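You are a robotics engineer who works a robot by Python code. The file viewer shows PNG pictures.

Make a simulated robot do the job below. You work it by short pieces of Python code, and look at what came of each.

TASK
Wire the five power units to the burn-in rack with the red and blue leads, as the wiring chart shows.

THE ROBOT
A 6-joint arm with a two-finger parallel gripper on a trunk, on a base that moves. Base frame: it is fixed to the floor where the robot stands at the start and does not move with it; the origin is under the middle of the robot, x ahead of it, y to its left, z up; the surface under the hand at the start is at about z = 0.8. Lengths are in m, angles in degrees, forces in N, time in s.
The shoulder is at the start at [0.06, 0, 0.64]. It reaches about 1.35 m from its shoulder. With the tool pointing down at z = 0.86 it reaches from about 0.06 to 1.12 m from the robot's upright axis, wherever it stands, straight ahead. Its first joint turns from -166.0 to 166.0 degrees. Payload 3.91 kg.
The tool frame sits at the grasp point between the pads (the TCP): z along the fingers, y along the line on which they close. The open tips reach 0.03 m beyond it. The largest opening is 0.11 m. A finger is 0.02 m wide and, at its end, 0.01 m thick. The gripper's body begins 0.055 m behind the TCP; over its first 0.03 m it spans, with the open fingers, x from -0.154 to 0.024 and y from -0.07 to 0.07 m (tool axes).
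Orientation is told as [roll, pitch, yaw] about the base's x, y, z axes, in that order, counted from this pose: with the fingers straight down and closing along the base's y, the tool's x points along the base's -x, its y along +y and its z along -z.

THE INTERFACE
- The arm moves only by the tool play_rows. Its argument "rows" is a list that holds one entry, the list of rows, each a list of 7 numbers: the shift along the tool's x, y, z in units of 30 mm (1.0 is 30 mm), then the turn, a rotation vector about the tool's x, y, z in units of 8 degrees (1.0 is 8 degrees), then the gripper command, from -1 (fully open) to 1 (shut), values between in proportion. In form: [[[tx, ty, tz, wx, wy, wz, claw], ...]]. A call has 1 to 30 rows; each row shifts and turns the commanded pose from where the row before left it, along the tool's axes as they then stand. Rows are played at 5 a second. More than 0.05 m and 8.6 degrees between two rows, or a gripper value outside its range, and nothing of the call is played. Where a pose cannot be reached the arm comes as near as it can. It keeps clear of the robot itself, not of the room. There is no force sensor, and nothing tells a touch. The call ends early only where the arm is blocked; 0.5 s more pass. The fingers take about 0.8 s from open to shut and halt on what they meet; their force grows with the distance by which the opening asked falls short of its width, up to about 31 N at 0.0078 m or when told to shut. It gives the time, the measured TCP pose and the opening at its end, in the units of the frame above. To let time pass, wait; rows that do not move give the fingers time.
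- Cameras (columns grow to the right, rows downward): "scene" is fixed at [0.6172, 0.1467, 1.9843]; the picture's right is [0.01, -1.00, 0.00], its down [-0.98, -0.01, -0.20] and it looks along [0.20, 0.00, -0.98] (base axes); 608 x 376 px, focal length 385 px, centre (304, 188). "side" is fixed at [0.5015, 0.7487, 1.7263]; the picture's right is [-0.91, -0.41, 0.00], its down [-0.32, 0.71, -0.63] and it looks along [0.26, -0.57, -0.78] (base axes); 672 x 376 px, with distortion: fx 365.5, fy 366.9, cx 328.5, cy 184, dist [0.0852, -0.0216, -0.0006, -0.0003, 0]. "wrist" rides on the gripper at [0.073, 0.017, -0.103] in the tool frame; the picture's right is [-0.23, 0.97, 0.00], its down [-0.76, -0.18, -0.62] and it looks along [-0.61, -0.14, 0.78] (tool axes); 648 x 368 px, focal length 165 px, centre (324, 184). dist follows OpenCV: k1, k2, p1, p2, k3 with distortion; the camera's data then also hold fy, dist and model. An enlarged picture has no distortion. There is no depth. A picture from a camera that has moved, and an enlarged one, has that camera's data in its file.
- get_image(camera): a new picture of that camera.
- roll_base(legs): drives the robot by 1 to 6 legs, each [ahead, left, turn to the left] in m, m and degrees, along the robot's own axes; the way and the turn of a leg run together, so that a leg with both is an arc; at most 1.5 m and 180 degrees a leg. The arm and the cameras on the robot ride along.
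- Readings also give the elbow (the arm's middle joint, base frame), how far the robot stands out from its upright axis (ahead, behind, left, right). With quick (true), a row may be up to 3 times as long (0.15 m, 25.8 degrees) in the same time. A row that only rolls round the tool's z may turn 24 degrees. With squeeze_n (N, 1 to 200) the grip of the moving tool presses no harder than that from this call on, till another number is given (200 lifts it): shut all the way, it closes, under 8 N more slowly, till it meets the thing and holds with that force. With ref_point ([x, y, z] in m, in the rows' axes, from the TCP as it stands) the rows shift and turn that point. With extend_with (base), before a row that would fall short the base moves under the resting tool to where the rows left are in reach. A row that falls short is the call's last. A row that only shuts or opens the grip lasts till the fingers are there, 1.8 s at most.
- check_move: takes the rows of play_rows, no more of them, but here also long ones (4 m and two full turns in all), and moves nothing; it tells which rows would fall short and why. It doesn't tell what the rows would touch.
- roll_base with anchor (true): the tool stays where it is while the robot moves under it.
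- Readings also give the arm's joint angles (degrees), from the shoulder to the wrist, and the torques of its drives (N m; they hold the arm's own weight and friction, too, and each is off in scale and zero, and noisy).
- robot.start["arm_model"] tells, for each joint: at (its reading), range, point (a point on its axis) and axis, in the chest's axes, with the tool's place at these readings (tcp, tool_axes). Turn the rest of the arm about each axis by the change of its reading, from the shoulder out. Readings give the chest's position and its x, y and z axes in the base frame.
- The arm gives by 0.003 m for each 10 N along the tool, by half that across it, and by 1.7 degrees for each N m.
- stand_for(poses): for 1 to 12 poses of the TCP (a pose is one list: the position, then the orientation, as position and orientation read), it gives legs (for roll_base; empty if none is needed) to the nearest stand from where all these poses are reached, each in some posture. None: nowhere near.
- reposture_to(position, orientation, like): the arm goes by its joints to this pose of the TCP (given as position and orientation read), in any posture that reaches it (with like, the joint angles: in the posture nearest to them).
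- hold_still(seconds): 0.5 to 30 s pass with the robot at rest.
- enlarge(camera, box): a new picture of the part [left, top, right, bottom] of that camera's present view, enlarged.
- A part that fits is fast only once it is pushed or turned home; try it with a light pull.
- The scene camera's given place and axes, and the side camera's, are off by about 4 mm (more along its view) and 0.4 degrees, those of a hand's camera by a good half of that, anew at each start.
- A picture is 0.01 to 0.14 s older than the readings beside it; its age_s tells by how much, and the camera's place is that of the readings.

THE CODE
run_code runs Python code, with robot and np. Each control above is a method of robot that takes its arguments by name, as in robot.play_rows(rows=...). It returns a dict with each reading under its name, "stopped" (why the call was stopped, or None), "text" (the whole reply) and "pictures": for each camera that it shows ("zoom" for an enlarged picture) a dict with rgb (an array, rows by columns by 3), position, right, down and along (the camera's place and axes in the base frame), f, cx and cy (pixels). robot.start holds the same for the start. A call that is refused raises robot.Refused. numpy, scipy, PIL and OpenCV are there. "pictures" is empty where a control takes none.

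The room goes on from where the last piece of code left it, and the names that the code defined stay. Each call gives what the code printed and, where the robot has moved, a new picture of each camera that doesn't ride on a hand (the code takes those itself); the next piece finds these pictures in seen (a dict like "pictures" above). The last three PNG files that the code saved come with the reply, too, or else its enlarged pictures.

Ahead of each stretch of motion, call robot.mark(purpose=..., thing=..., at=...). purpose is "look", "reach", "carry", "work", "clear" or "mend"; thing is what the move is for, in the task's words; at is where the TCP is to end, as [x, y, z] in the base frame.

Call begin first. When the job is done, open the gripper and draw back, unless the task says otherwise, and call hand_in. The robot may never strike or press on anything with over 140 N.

Request:
begin()

```text
The code runs in /workdir/runs/start0.
time: 0.0
position: [0.5457, 0.1916, 1.2732]
orientation: [-0.1, 0.0, 0.1]
opening: 0.11
joint angles: [-21.6, -1.9, 0.0, 70.1, -0.1, 111.6, 21.6]
joint torques: [0.73, -20.8, -0.2, -18.33, -0.09, -0.08, 0.03]
elbow: [0.0841, 0.0087, 1.2341]
robot x, y, heading: [-0.0026, -0.0019, 0.1]
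stands out: [0.701, 0.305, 0.305, 0.305]
chest position: [0.0612, 0.0001, 0.6395]
chest axes: [[1.0, 0.0, -0.0026], [0.0, 1.0, -0.0006], [0.0026, 0.0006, 1.0]]
at 0 s; pictures: scene, side
```

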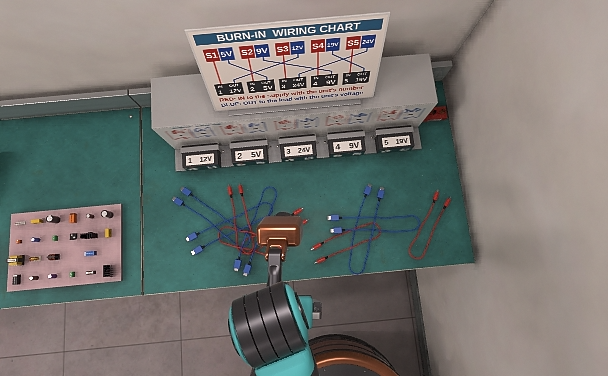

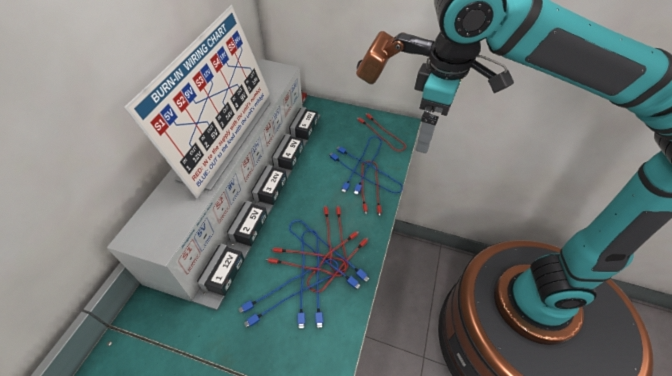

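```python
from PIL import Image
import cv2, json
print(robot.start.keys())
print(robot.start['arm_model'])
def save(p,name): Image.fromarray(p['rgb']).save(name)
def cam(p): return {k:v for k,v in p.items() if k!='rgb'}
r=robot.enlarge(camera='scene',box=[180,10,400,120]); print(r['text']); z=r['pictures']['zoom']; print(z['rgb'].shape,cam(z)); save(z,'a.png')
r=robot.enlarge(camera='scene',box=[150,95,310,185]); z=r['pictures']['zoom']; save(z,'b.png')
r=robot.enlarge(camera='scene',box=[290,85,450,175]); z=r['pictures']['zoom']; save(z,'c.png')
print({k:cam(v) for k,v in robot.start['pictures'].items()})
```

```text
dict_keys(['stopped', 'text', 'time', 'position', 'orientation', 'opening', 'joint angles', 'joint torques', 'elbow', 'robot x, y, heading', 'stands out', 'chest position', 'chest axes', 'pictures', 'arm_model'])
{'at': [-21.63, -1.92, 0.0, 70.14, -0.12, 111.62, 21.56], 'range': [[-164.0, 164.0], [-84.0, 118.0], [0.0, 0.0], [2.0, 147.0], [-164.0, 164.0], [-115.0, 115.0], [-172.0, 172.0]], 'point': [[-0.0013, -0.0003, -0.1493], [-0.0016, -0.0004, 0.0007], [-0.0076, -0.0027, 0.1784], [0.0214, 0.0089, 0.5948], [0.1563, 0.0625, 0.703], [0.4772, 0.1898, 0.8419], [0.4776, 0.1898, 0.7719]], 'axis': [[0.0026, 0.0006, -1.0], [-0.3686, 0.9296, -0.0004], [0.0, 0.0, 0.0], [-0.3686, 0.9296, -0.0004], [0.8623, 0.3421, 0.3733], [-0.3678, 0.9299, -0.0023], [0.0058, -0.0002, -1.0]], 'slides': [False, False, False, False, False, False, False], 'tcp': [0.4784, 0.1897, 0.6369], 'tool_axes': [[-1.0, -0.0004, -0.0058], [-0.0004, 1.0, -0.0002], [0.0058, -0.0002, -1.0]]}
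2.76 times; it has an f, cx and cy of its own
(376, 608, 3) {'position': array([0.6172, 0.1467, 1.9843]), 'right': array([ 0.0144, -0.9999,  0.    ]), 'down': array([-0.9804, -0.0141, -0.1963]), 'along': array([ 0.1963,  0.0028, -0.9805]), 'f': 1063.5, 'cx': 342.7, 'cy': 519.6, 'age_s': 0.051}
{'scene': {'position': array([0.6172, 0.1467, 1.9843]), 'right': array([ 0.0144, -0.9999,  0.    ]), 'down': array([-0.9804, -0.0141, -0.1963]), 'along': array([ 0.1963,  0.0028, -0.9805]), 'f': 384.8, 'cx': 304.0, 'cy': 188.0, 'age_s': 0.051}, 'wrist': {'position': array([0.4715, 0.2095, 1.3762]), 'right': array([ 0.2278,  0.9737, -0.0022]), 'down': array([ 0.7602, -0.1764,  0.6252]), 'along': array([ 0.6084, -0.1441, -0.7804]), 'f': 165.1, 'cx': 324.0, 'cy': 184.0, 'age_s': 0.031}, 'side': {'position': array([0.5015, 0.7487, 1.7263]), 'right': array([-0.9101, -0.4144,  0.    ]), 'down': array([-0.323 ,  0.7094, -0.6265]), 'along': array([ 0.2596, -0.5701, -0.7795]), 'f': 365.5, 'cx': 328.5, 'cy': 184.0, 'fy': 366.9, 'dist': array([ 0.0852, -0.0216, -0.0006, -0.0003,  0.    ]), 'model': 'radial', 'age_s': 0.034}}
at 0 s; pictures: a.png, b.png, c.png
```

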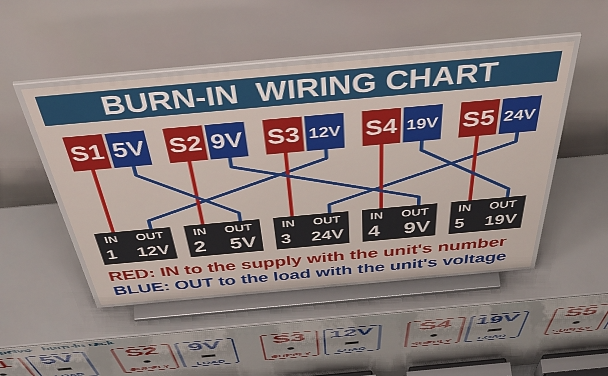

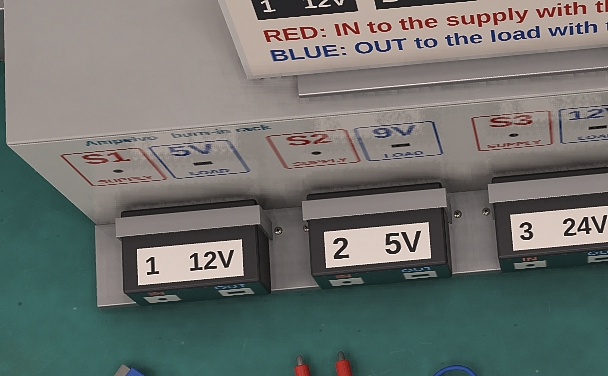

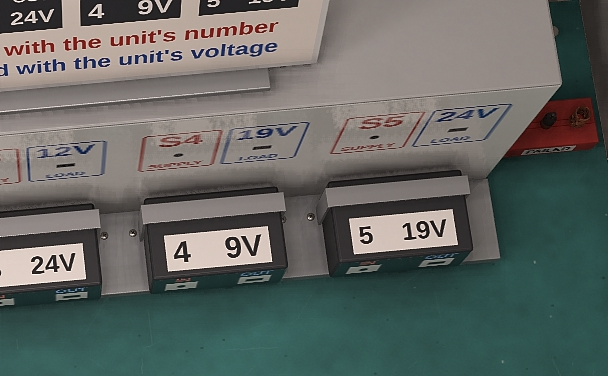

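```python
r=robot.enlarge(camera='scene',box=[160,170,330,285]); z=r['pictures']['zoom']; save(z,'a.png')
r=robot.enlarge(camera='scene',box=[295,170,465,285]); z=r['pictures']['zoom']; save(z,'b.png')
r=robot.get_image(camera='wrist'); z=r['pictures']['wrist']; save(z,'c.png')
```

```text
at 0 s; pictures: a.png, b.png, c.png
```

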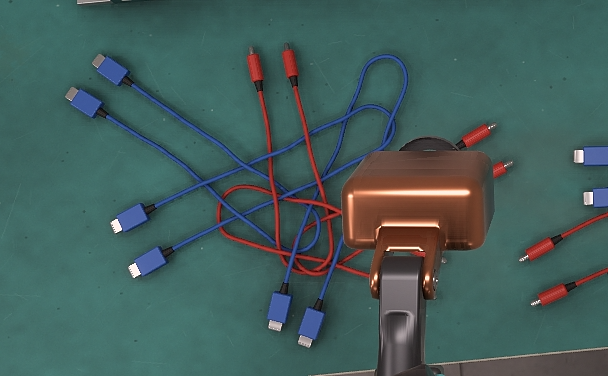

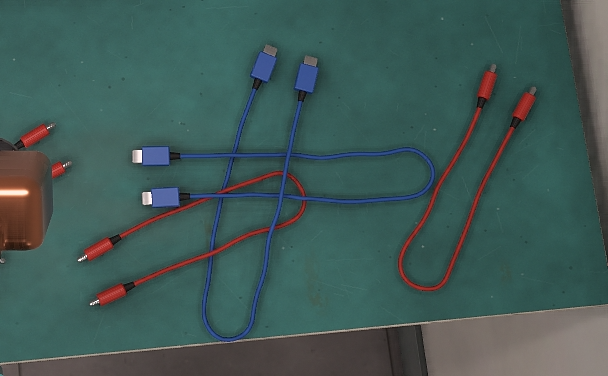

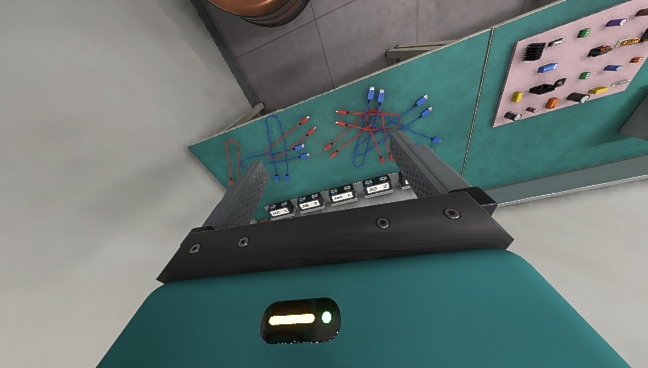

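```python
r=robot.enlarge(camera='side',box=[225,195,405,340]); z=r['pictures']['zoom']; save(z,'a.png'); print(cam(z))
r=robot.enlarge(camera='side',box=[300,100,440,225]); z=r['pictures']['zoom']; save(z,'b.png')
r=robot.enlarge(camera='side',box=[160,170,300,310]); z=r['pictures']['zoom']; save(z,'c.png')
```

```text
{'position': array([0.5015, 0.7487, 1.7263]), 'right': array([-0.9101, -0.4144,  0.    ]), 'down': array([-0.323 ,  0.7094, -0.6265]), 'along': array([ 0.2596, -0.5701, -0.7795]), 'f': 969.4, 'cx': 371.2, 'cy': -29.0, 'age_s': 0.034}
at 0 s; pictures: a.png, b.png, c.png
```

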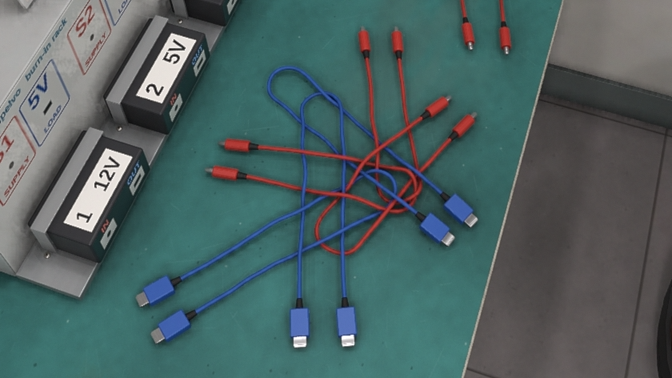

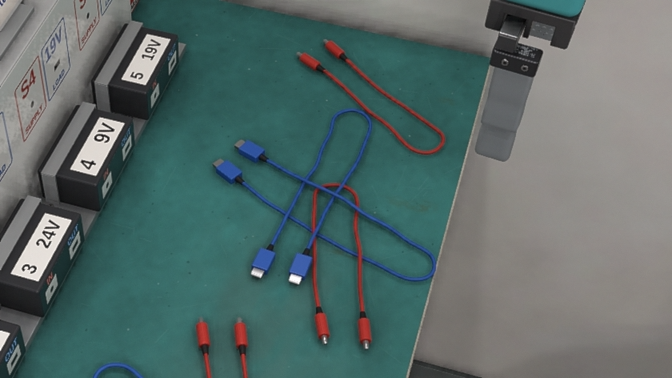

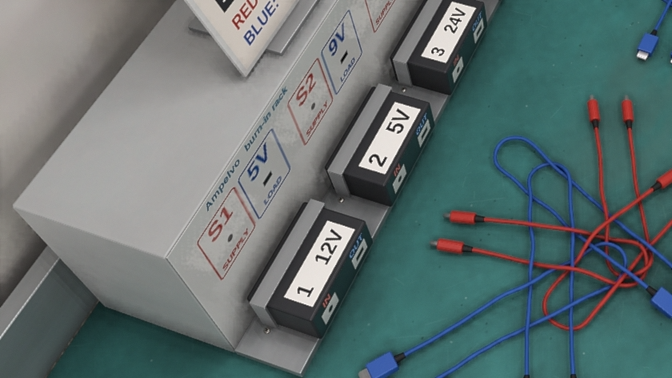

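```python
def Z(camera,cx,cy,name=None,k=6):
    W,H={'scene':(608,376),'side':(672,376),'wrist':(648,368)}[camera]
    w,h=W/k,H/k
    l=min(max(cx-w/2,0),W-w); t=min(max(cy-h/2,0),H-h)
    z=robot.enlarge(camera=camera,box=[float(l),float(t),float(l+w),float(t+h)])['pictures']['zoom']
    if name: 
        Image.fromarray(z['rgb']).resize((z['rgb'].shape[1]*2,z['rgb'].shape[0]*2),Image.BICUBIC).save(name)
    return z
z=Z('scene',205,150,'a.png');print(cam(z))
z=Z('side',220,265,'b.png');print(cam(z))
z=Z('side',290,305,'c.png');print(cam(z))
```

```text
{'position': array([0.6172, 0.1467, 1.9843]), 'right': array([ 0.0144, -0.9999,  0.    ]), 'down': array([-0.9804, -0.0141, -0.1963]), 'along': array([ 0.1963,  0.0028, -0.9805]), 'f': 2307.4, 'cx': 897.6, 'cy': 415.9, 'age_s': 0.051}
{'position': array([0.5015, 0.7487, 1.7263]), 'right': array([-0.9101, -0.4144,  0.    ]), 'down': array([-0.323 ,  0.7094, -0.6265]), 'along': array([ 0.2596, -0.5701, -0.7795]), 'f': 2219.8, 'cx': 984.8, 'cy': -295.9, 'age_s': 0.034}
{'position': array([0.5015, 0.7487, 1.7263]), 'right': array([-0.9101, -0.4144,  0.    ]), 'down': array([-0.323 ,  0.7094, -0.6265]), 'along': array([ 0.2596, -0.5701, -0.7795]), 'f': 2213.4, 'cx': 566.6, 'cy': -532.8, 'age_s': 0.034}
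at 0 s; pictures: a.png, b.png, c.png
```

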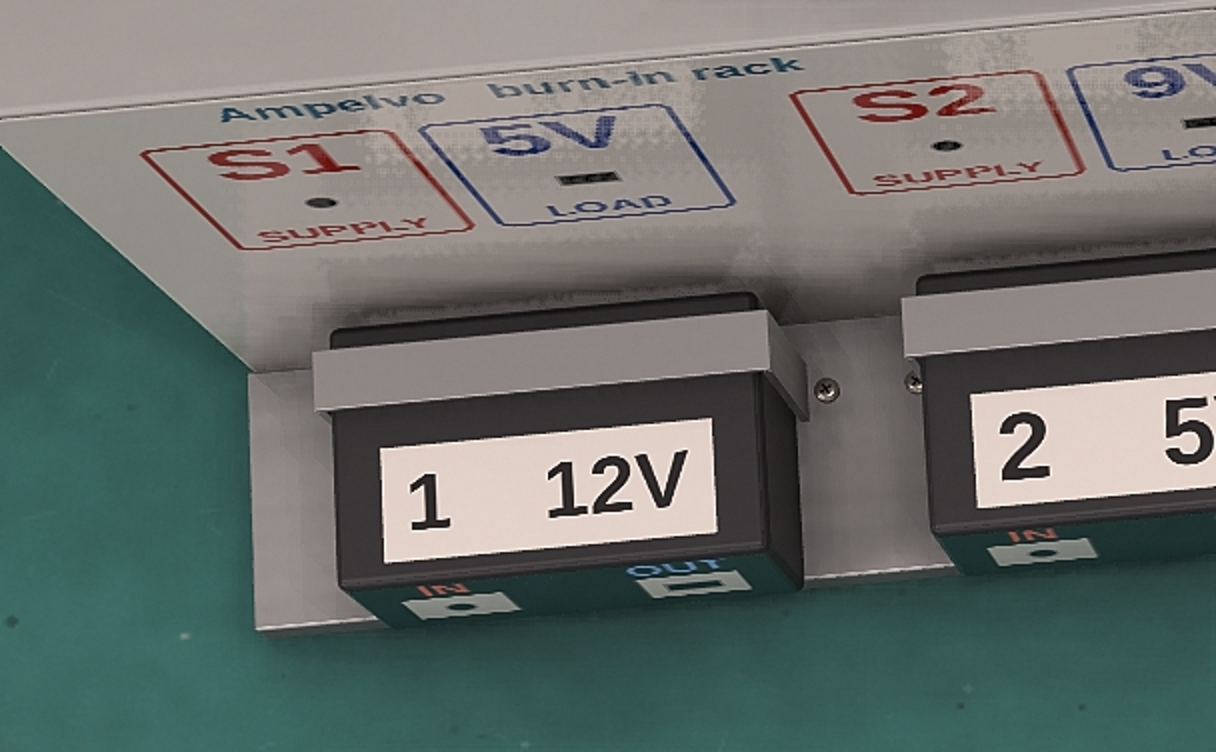

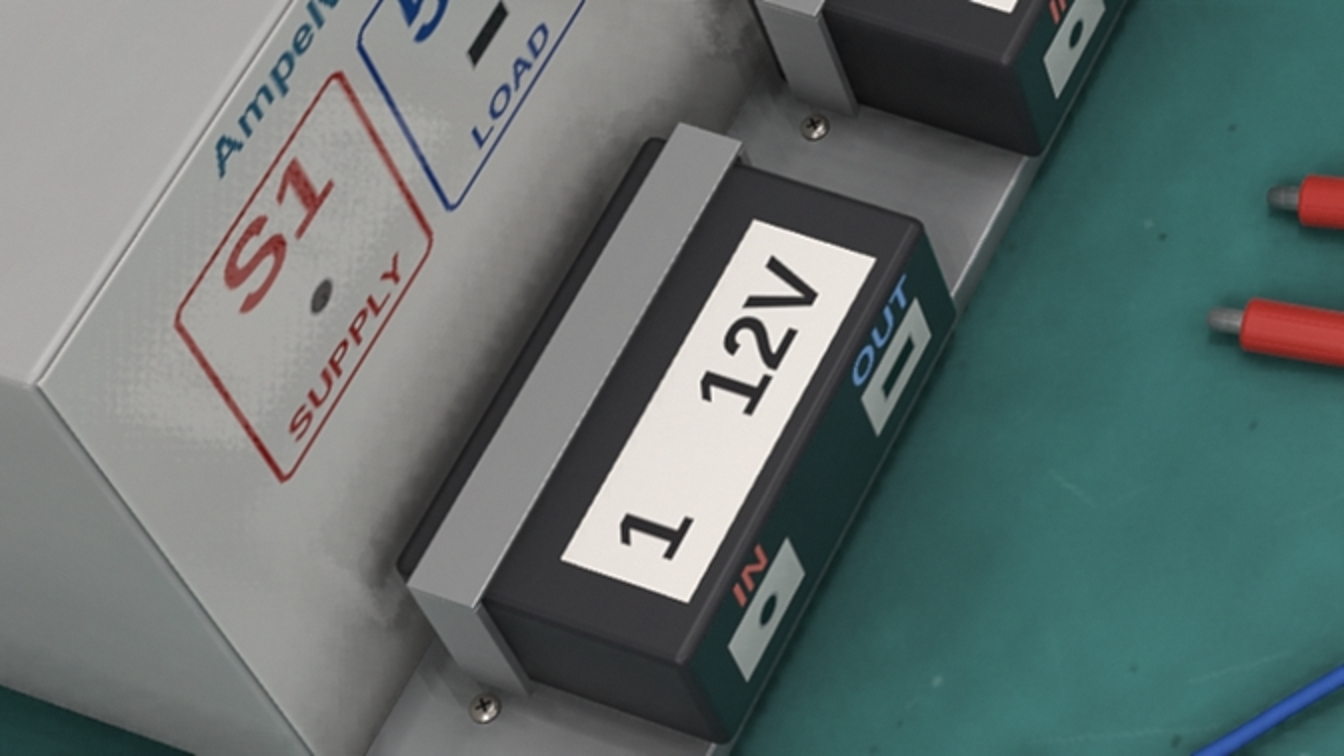

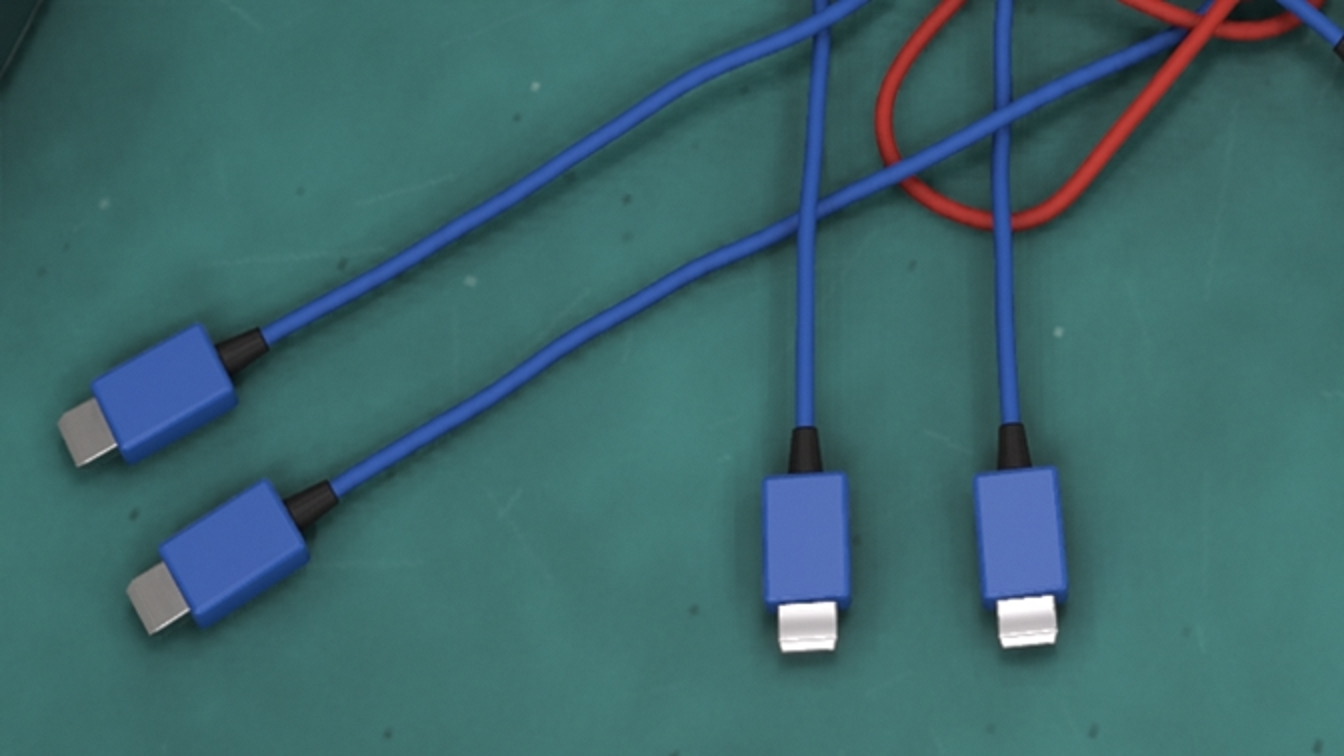

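```python
z=Z('side',320,255,'a.png');print(cam(z))
z=Z('side',345,222,'b.png');print(cam(z))
z=Z('scene',240,235,'c.png');print(cam(z))
```

```text
{'position': array([0.5015, 0.7487, 1.7263]), 'right': array([-0.9101, -0.4144,  0.    ]), 'down': array([-0.323 ,  0.7094, -0.6265]), 'along': array([ 0.2596, -0.5701, -0.7795]), 'f': 2199.0, 'cx': 386.5, 'cy': -234.6, 'age_s': 0.034}
{'position': array([0.5015, 0.7487, 1.7263]), 'right': array([-0.9101, -0.4144,  0.    ]), 'down': array([-0.323 ,  0.7094, -0.6265]), 'along': array([ 0.2596, -0.5701, -0.7795]), 'f': 2199.0, 'cx': 237.1, 'cy': -38.3, 'age_s': 0.034}
{'position': array([0.6172, 0.1467, 1.9843]), 'right': array([ 0.0144, -0.9999,  0.    ]), 'down': array([-0.9804, -0.0141, -0.1963]), 'along': array([ 0.1963,  0.0028, -0.9805]), 'f': 2307.4, 'cx': 687.7, 'cy': -93.8, 'age_s': 0.051}
at 0 s; pictures: a.png, b.png, c.png
```

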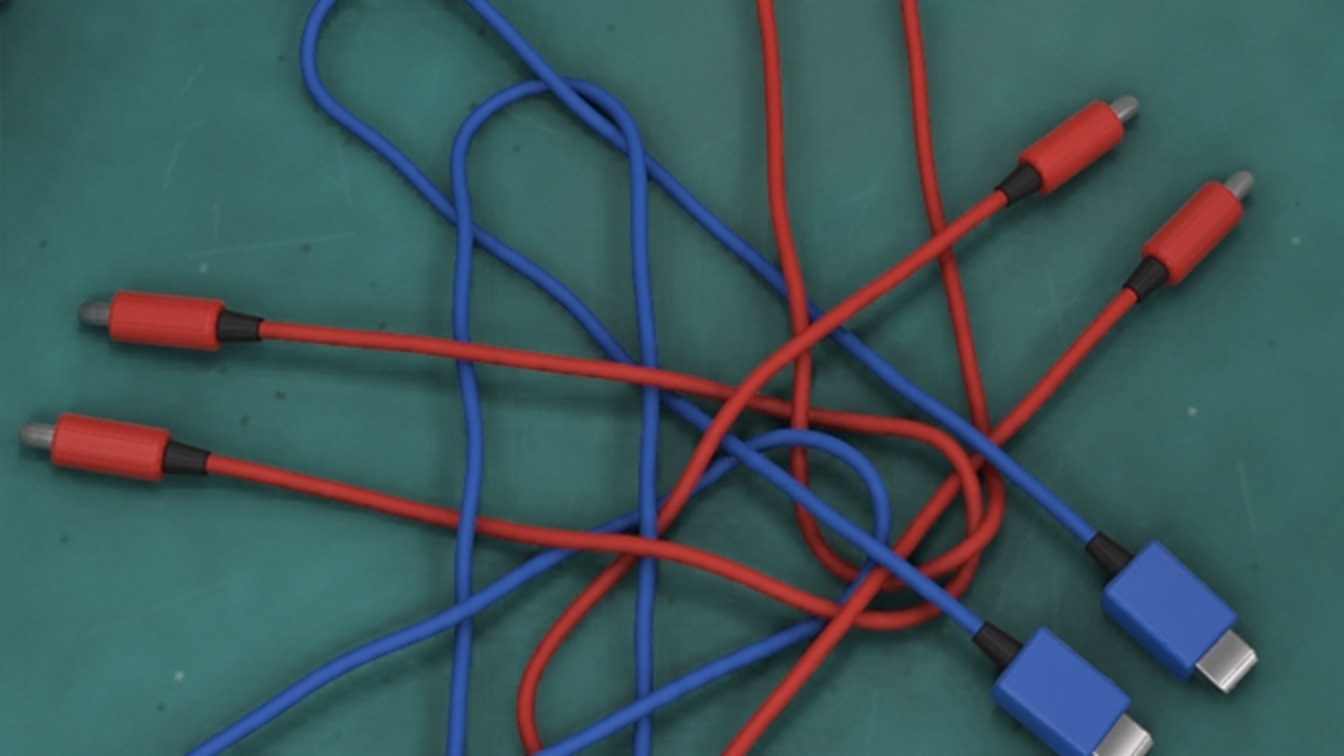

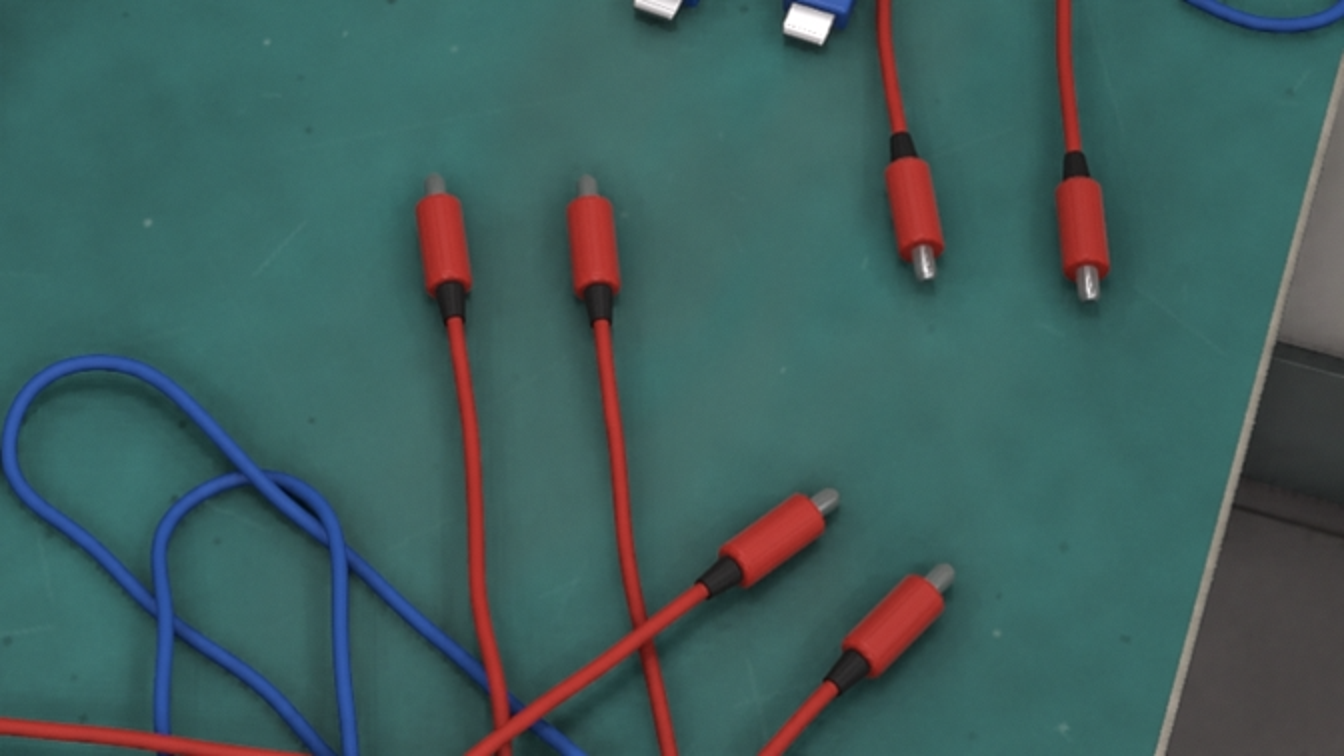

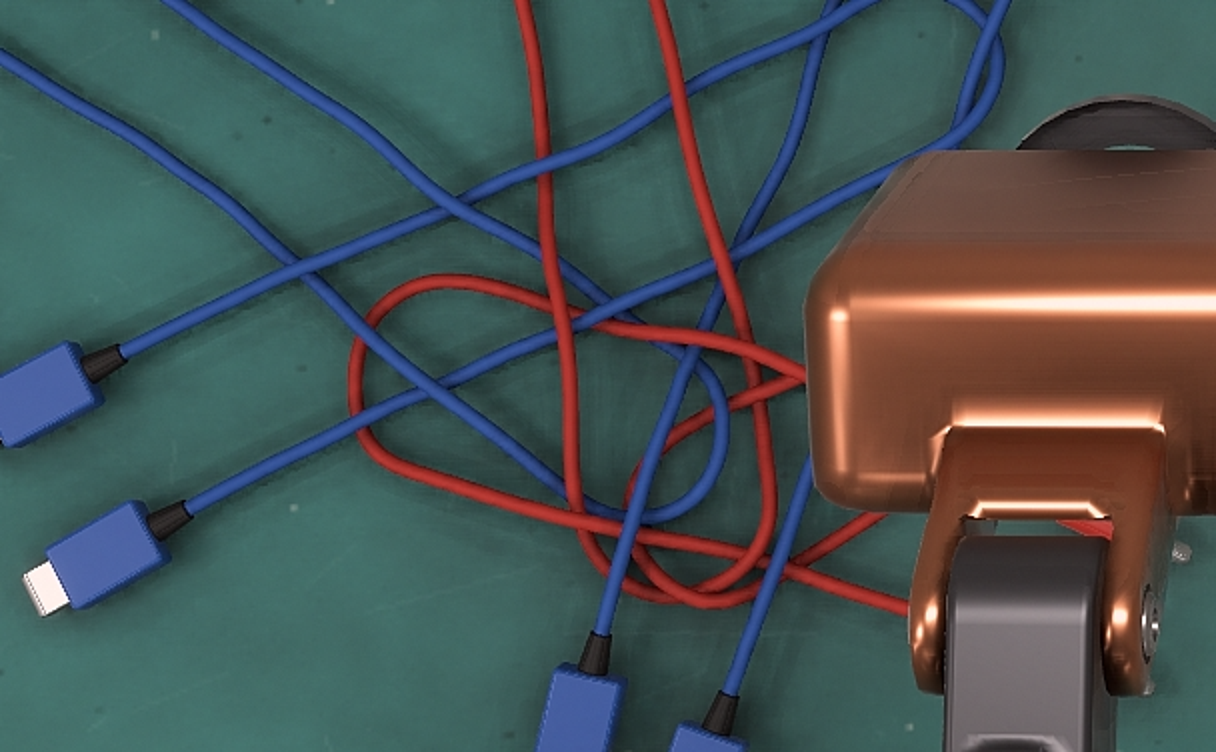

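```python
z=Z('side',430,90,'a.png',k=2.5);print(cam(z))
z=Z('scene',280,255,'b.png',k=4);print(cam(z))
z=Z('wrist',340,190,'c.png',k=2.5);print(cam(z))
```

```text
{'position': array([0.5015, 0.7487, 1.7263]), 'right': array([-0.9101, -0.4144,  0.    ]), 'down': array([-0.323 ,  0.7094, -0.6265]), 'along': array([ 0.2596, -0.5701, -0.7795]), 'f': 935.6, 'cx': 84.8, 'cy': 423.8, 'age_s': 0.034}
{'position': array([0.6172, 0.1467, 1.9843]), 'right': array([ 0.0144, -0.9999,  0.    ]), 'down': array([-0.9804, -0.0141, -0.1963]), 'along': array([ 0.1963,  0.0028, -0.9805]), 'f': 1539.3, 'cx': 400.0, 'cy': -80.0, 'age_s': 0.051}
{'position': array([0.4715, 0.2095, 1.3762]), 'right': array([ 0.2278,  0.9737, -0.0022]), 'down': array([ 0.7602, -0.1764,  0.6252]), 'along': array([ 0.6084, -0.1441, -0.7804]), 'f': 412.7, 'cx': 284.0, 'cy': 169.0, 'age_s': 0.031}
at 0 s; pictures: a.png, b.png, c.png
```

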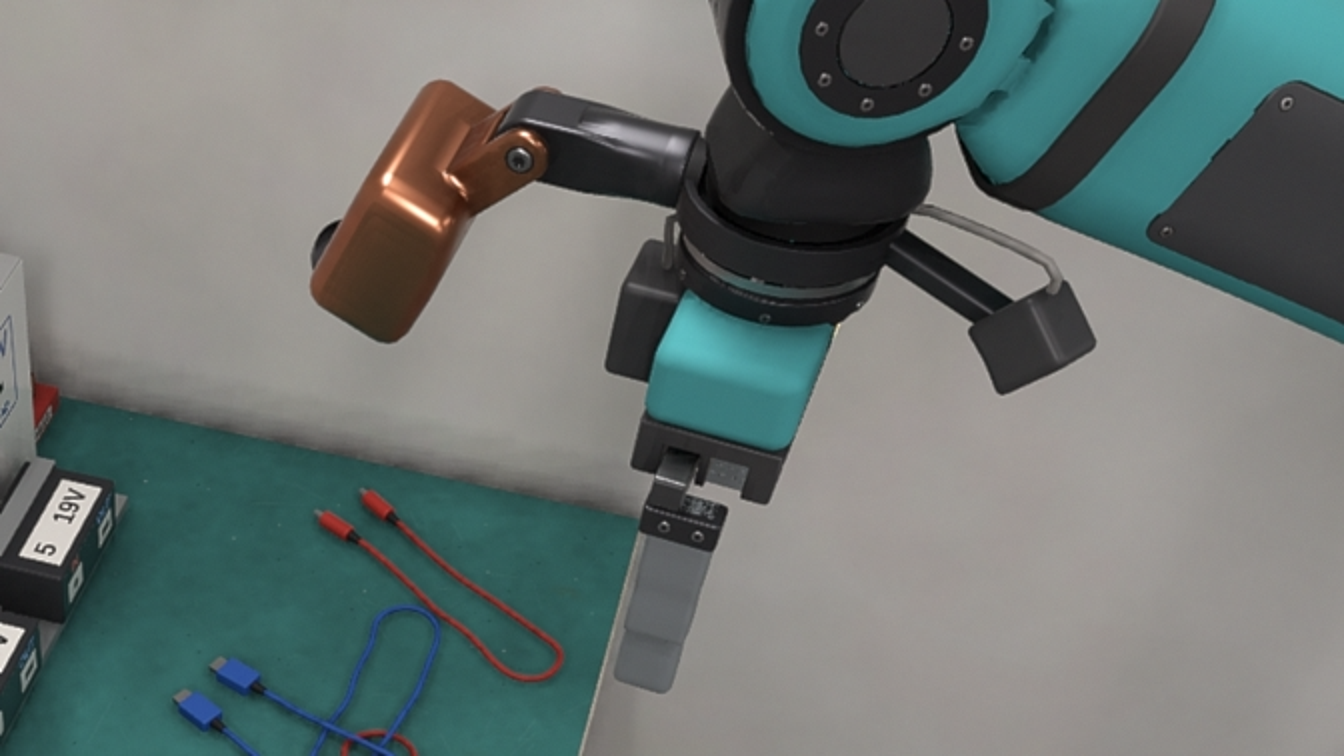

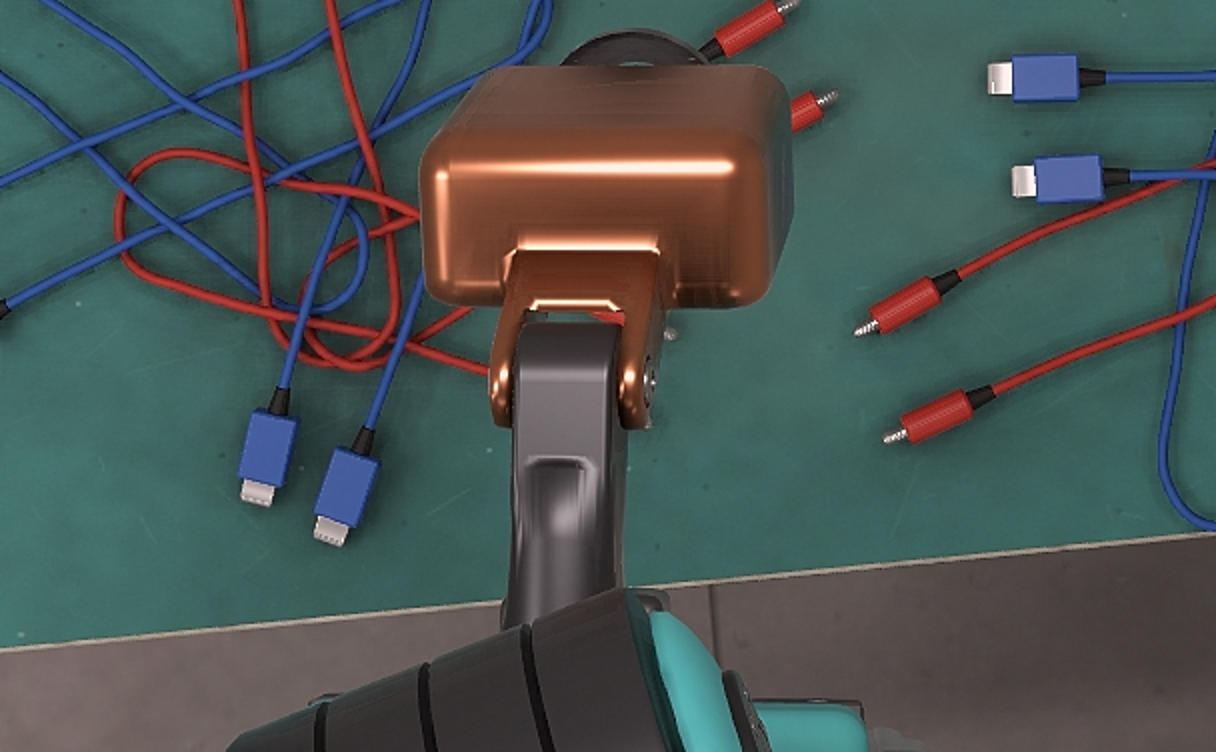

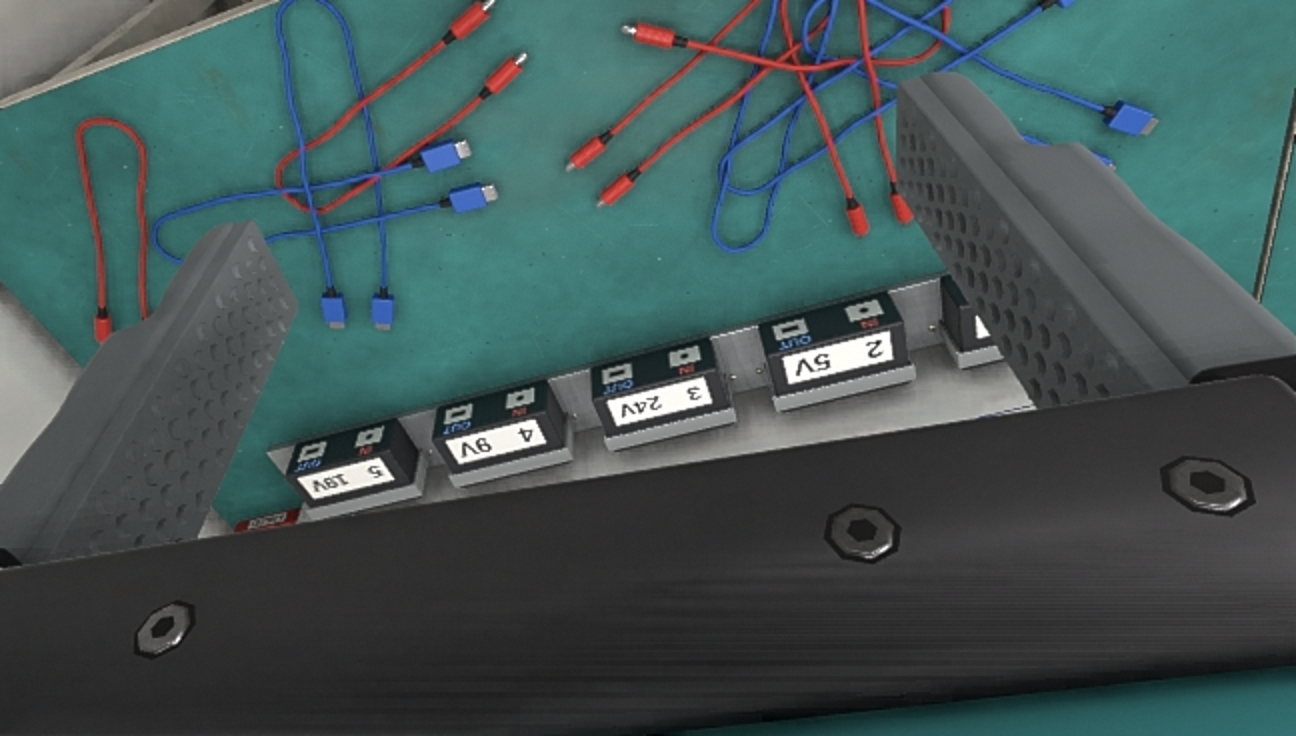

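```python
from scipy.spatial.transform import Rotation as Rot
from scipy.optimize import least_squares
np.set_printoptions(precision=4,suppress=True,linewidth=160)
def Rcam(c): 
    M=np.array([c['right'],c['down'],c['along']],float); U,_,Vt=np.linalg.svd(M); return U@Vt
def ray(c,u,v):
    d=Rcam(c).T@np.array([(u-c['cx'])/c['f'],(v-c['cy'])/c['f'],1.]); return np.array(c['position'],float),d/np.linalg.norm(d)
def proj(c,P):
    q=(np.atleast_2d(P)-c['position'])@Rcam(c).T
    o=np.c_[c['cx']+c['f']*q[:,0]/q[:,2],c['cy']+c['f']*q[:,1]/q[:,2]]
    return o[0] if np.ndim(P)==1 else o
def tri(rays):
    A=np.zeros((3,3));b=np.zeros(3)
    for o,d in rays:
        M=np.eye(3)-np.outer(d,d);A+=M;b+=M@o
    P=np.linalg.solve(A,b)
    return P,max(np.linalg.norm((np.eye(3)-np.outer(d,d))@(P-o)) for o,d in rays)
def onz(c,u,v,z):
    o,d=ray(c,u,v); return o+d*(z-o[2])/d[2]
sc=dict(cam(robot.start['pictures']['scene'])); sd=dict(cam(robot.start['pictures']['side']))
def mk(c,f,cx,cy): d=dict(c); d.update(f=f,cx=cx,cy=cy); return d
A=mk(sc,2307.4,897.6,415.9); B=mk(sd,2219.8,984.8,-295.9)
for n,a,b in [('S1',(321,203),(321,296)),('L5V',(589,178),(488,33)),('IN1',(462,607),(768,611)),('OUT1',(695,584),(897,367)),('lab',(385,563),(689,602)),('lab',(718,532),(875,260)),('lab',(380,448),(562,559)),('screw',(826,390),(815,127)),('IN2',(1043,553),(1076,33)),('strap',(313,352),(407,584))]:
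    print(n,*tri([ray(A,a[0]/2,a[1]/2),ray(B,b[0]/2,b[1]/2)]))
A=mk(sc,2307.4,687.7,-93.8); B=mk(sd,2213.4,566.6,-532.8)
print(tri([ray(A,22/2,578/2),ray(B,1000/2,645/2)]),tri([ray(A,190/2,508/2),ray(B,1011/2,424/2)]))
# copper
A=mk(sc,1539.3,400,-80);B=mk(sd,935.6,84.8,423.8)
print('cop',tri([ray(A,441/2,175/2),ray(B,387/2,181/2)]),tri([ray(A,490/2,385/2),ray(B,519/2,158/2)]))
z1=Z('scene',297,135,'a.png');z2=Z('scene',385,128,'b.png');z3=Z('side',272,178,'c.png')
```

```text
S1 [0.9765 0.5059 0.9242] 0.0022781668327886235
L5V [0.9836 0.4419 0.9234] 0.002646258811498923
IN1 [0.9024 0.4959 0.8218] 0.0020872504430199494
OUT1 [0.9092 0.4358 0.8216] 0.0023570424281545792
lab [0.9071 0.5084 0.8479] 0.0021487846009948784
lab [0.9166 0.4246 0.8465] 0.0023193868720382915
lab [0.937  0.5116 0.8483] 0.0023999740395487636
screw [0.9539 0.3997 0.8395] 0.005113564428558669
IN2 [0.9185 0.3458 0.8218] 0.002620534483056199
strap [0.9619 0.5301 0.8502] 0.0021292274128518066
(array([0.6504, 0.4908, 0.7962]), np.float64(0.0013027366728180828)) (array([0.6683, 0.4489, 0.7974]), np.float64(0.0016498778913839238))
cop (array([0.6678, 0.2166, 1.3864]), np.float64(0.001924017049467317)) (array([0.628 , 0.2047, 1.3979]), np.float64(0.001541344361479578))
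at 0 s; pictures: a.png, b.png, c.png
```

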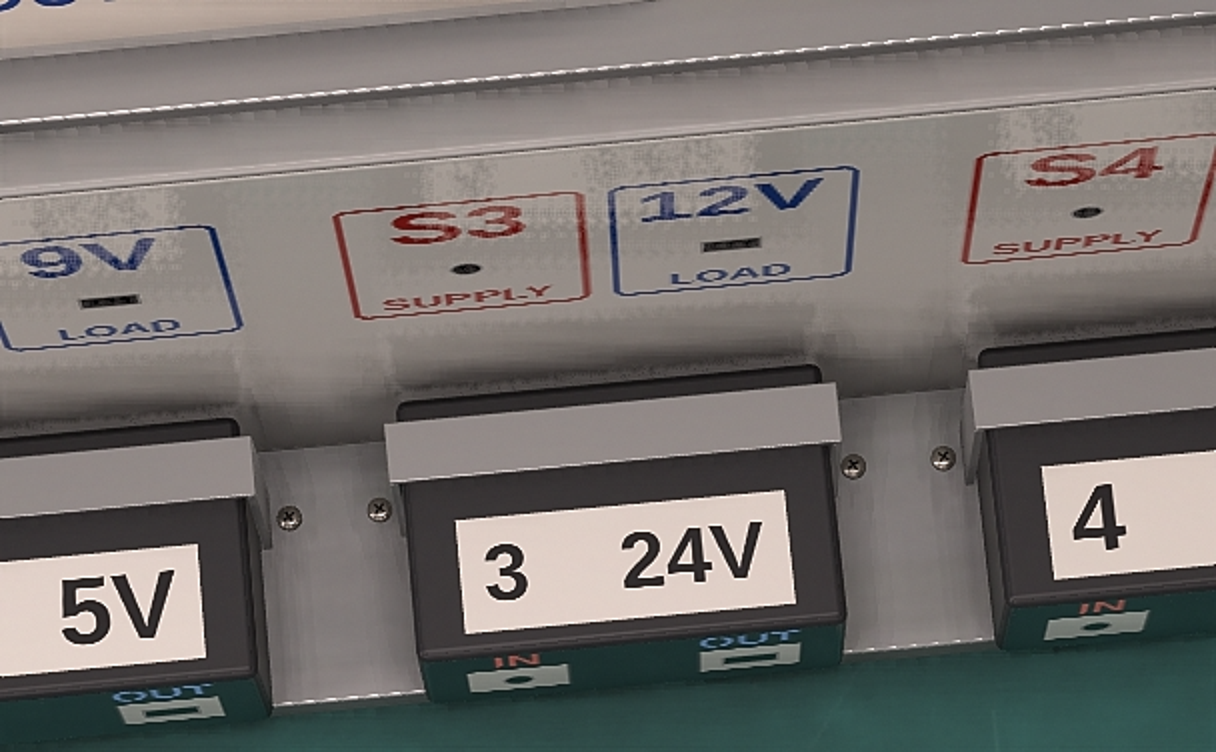

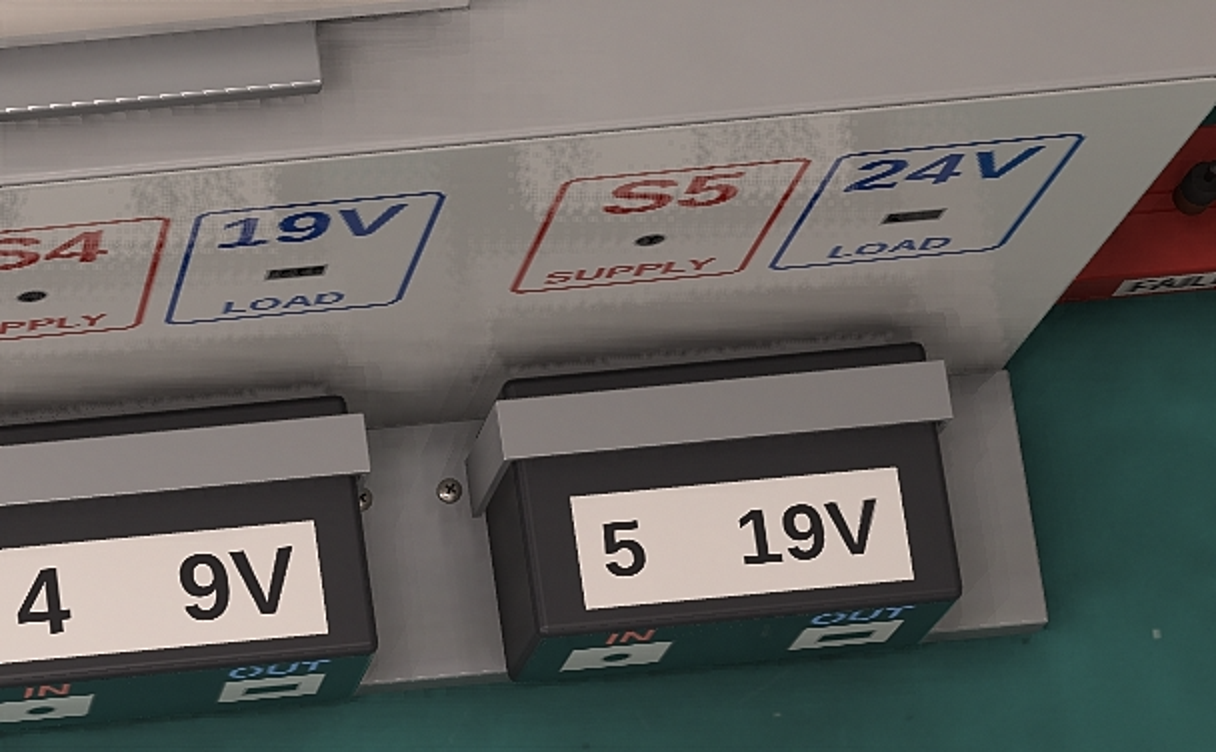

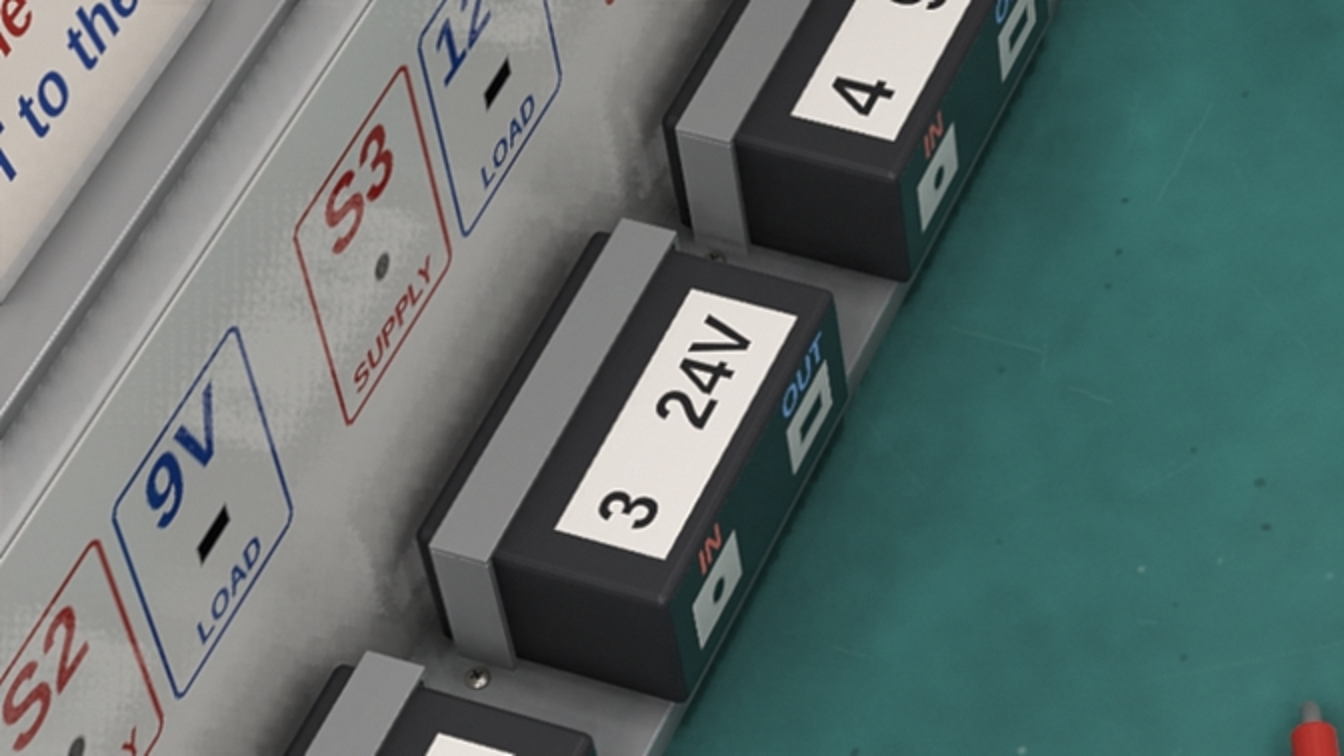

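```python
zA=Z('scene',190,90,'a.png',k=4);zB=Z('side',170,180,'b.png',k=2.2);zC=Z('side',298,128,'c.png')
print(cam(zA),cam(zB),cam(zC))
```

```text
{'position': array([0.6172, 0.1467, 1.9843]), 'right': array([ 0.0144, -0.9999,  0.    ]), 'down': array([-0.9804, -0.0141, -0.1963]), 'along': array([ 0.1963,  0.0028, -0.9805]), 'f': 1539.3, 'cx': 760.0, 'cy': 580.0, 'age_s': 0.051} {'position': array([0.5015, 0.7487, 1.7263]), 'right': array([-0.9101, -0.4144,  0.    ]), 'down': array([-0.323 ,  0.7094, -0.6265]), 'along': array([ 0.2596, -0.5701, -0.7795]), 'f': 813.7, 'cx': 673.0, 'cy': 197.3, 'age_s': 0.034} {'position': array([0.5015, 0.7487, 1.7263]), 'right': array([-0.9101, -0.4144,  0.    ]), 'down': array([-0.323 ,  0.7094, -0.6265]), 'along': array([ 0.2596, -0.5701, -0.7795]), 'f': 2202.2, 'cx': 518.4, 'cy': 523.0, 'age_s': 0.034}
at 0 s; pictures: a.png, b.png, c.png
```

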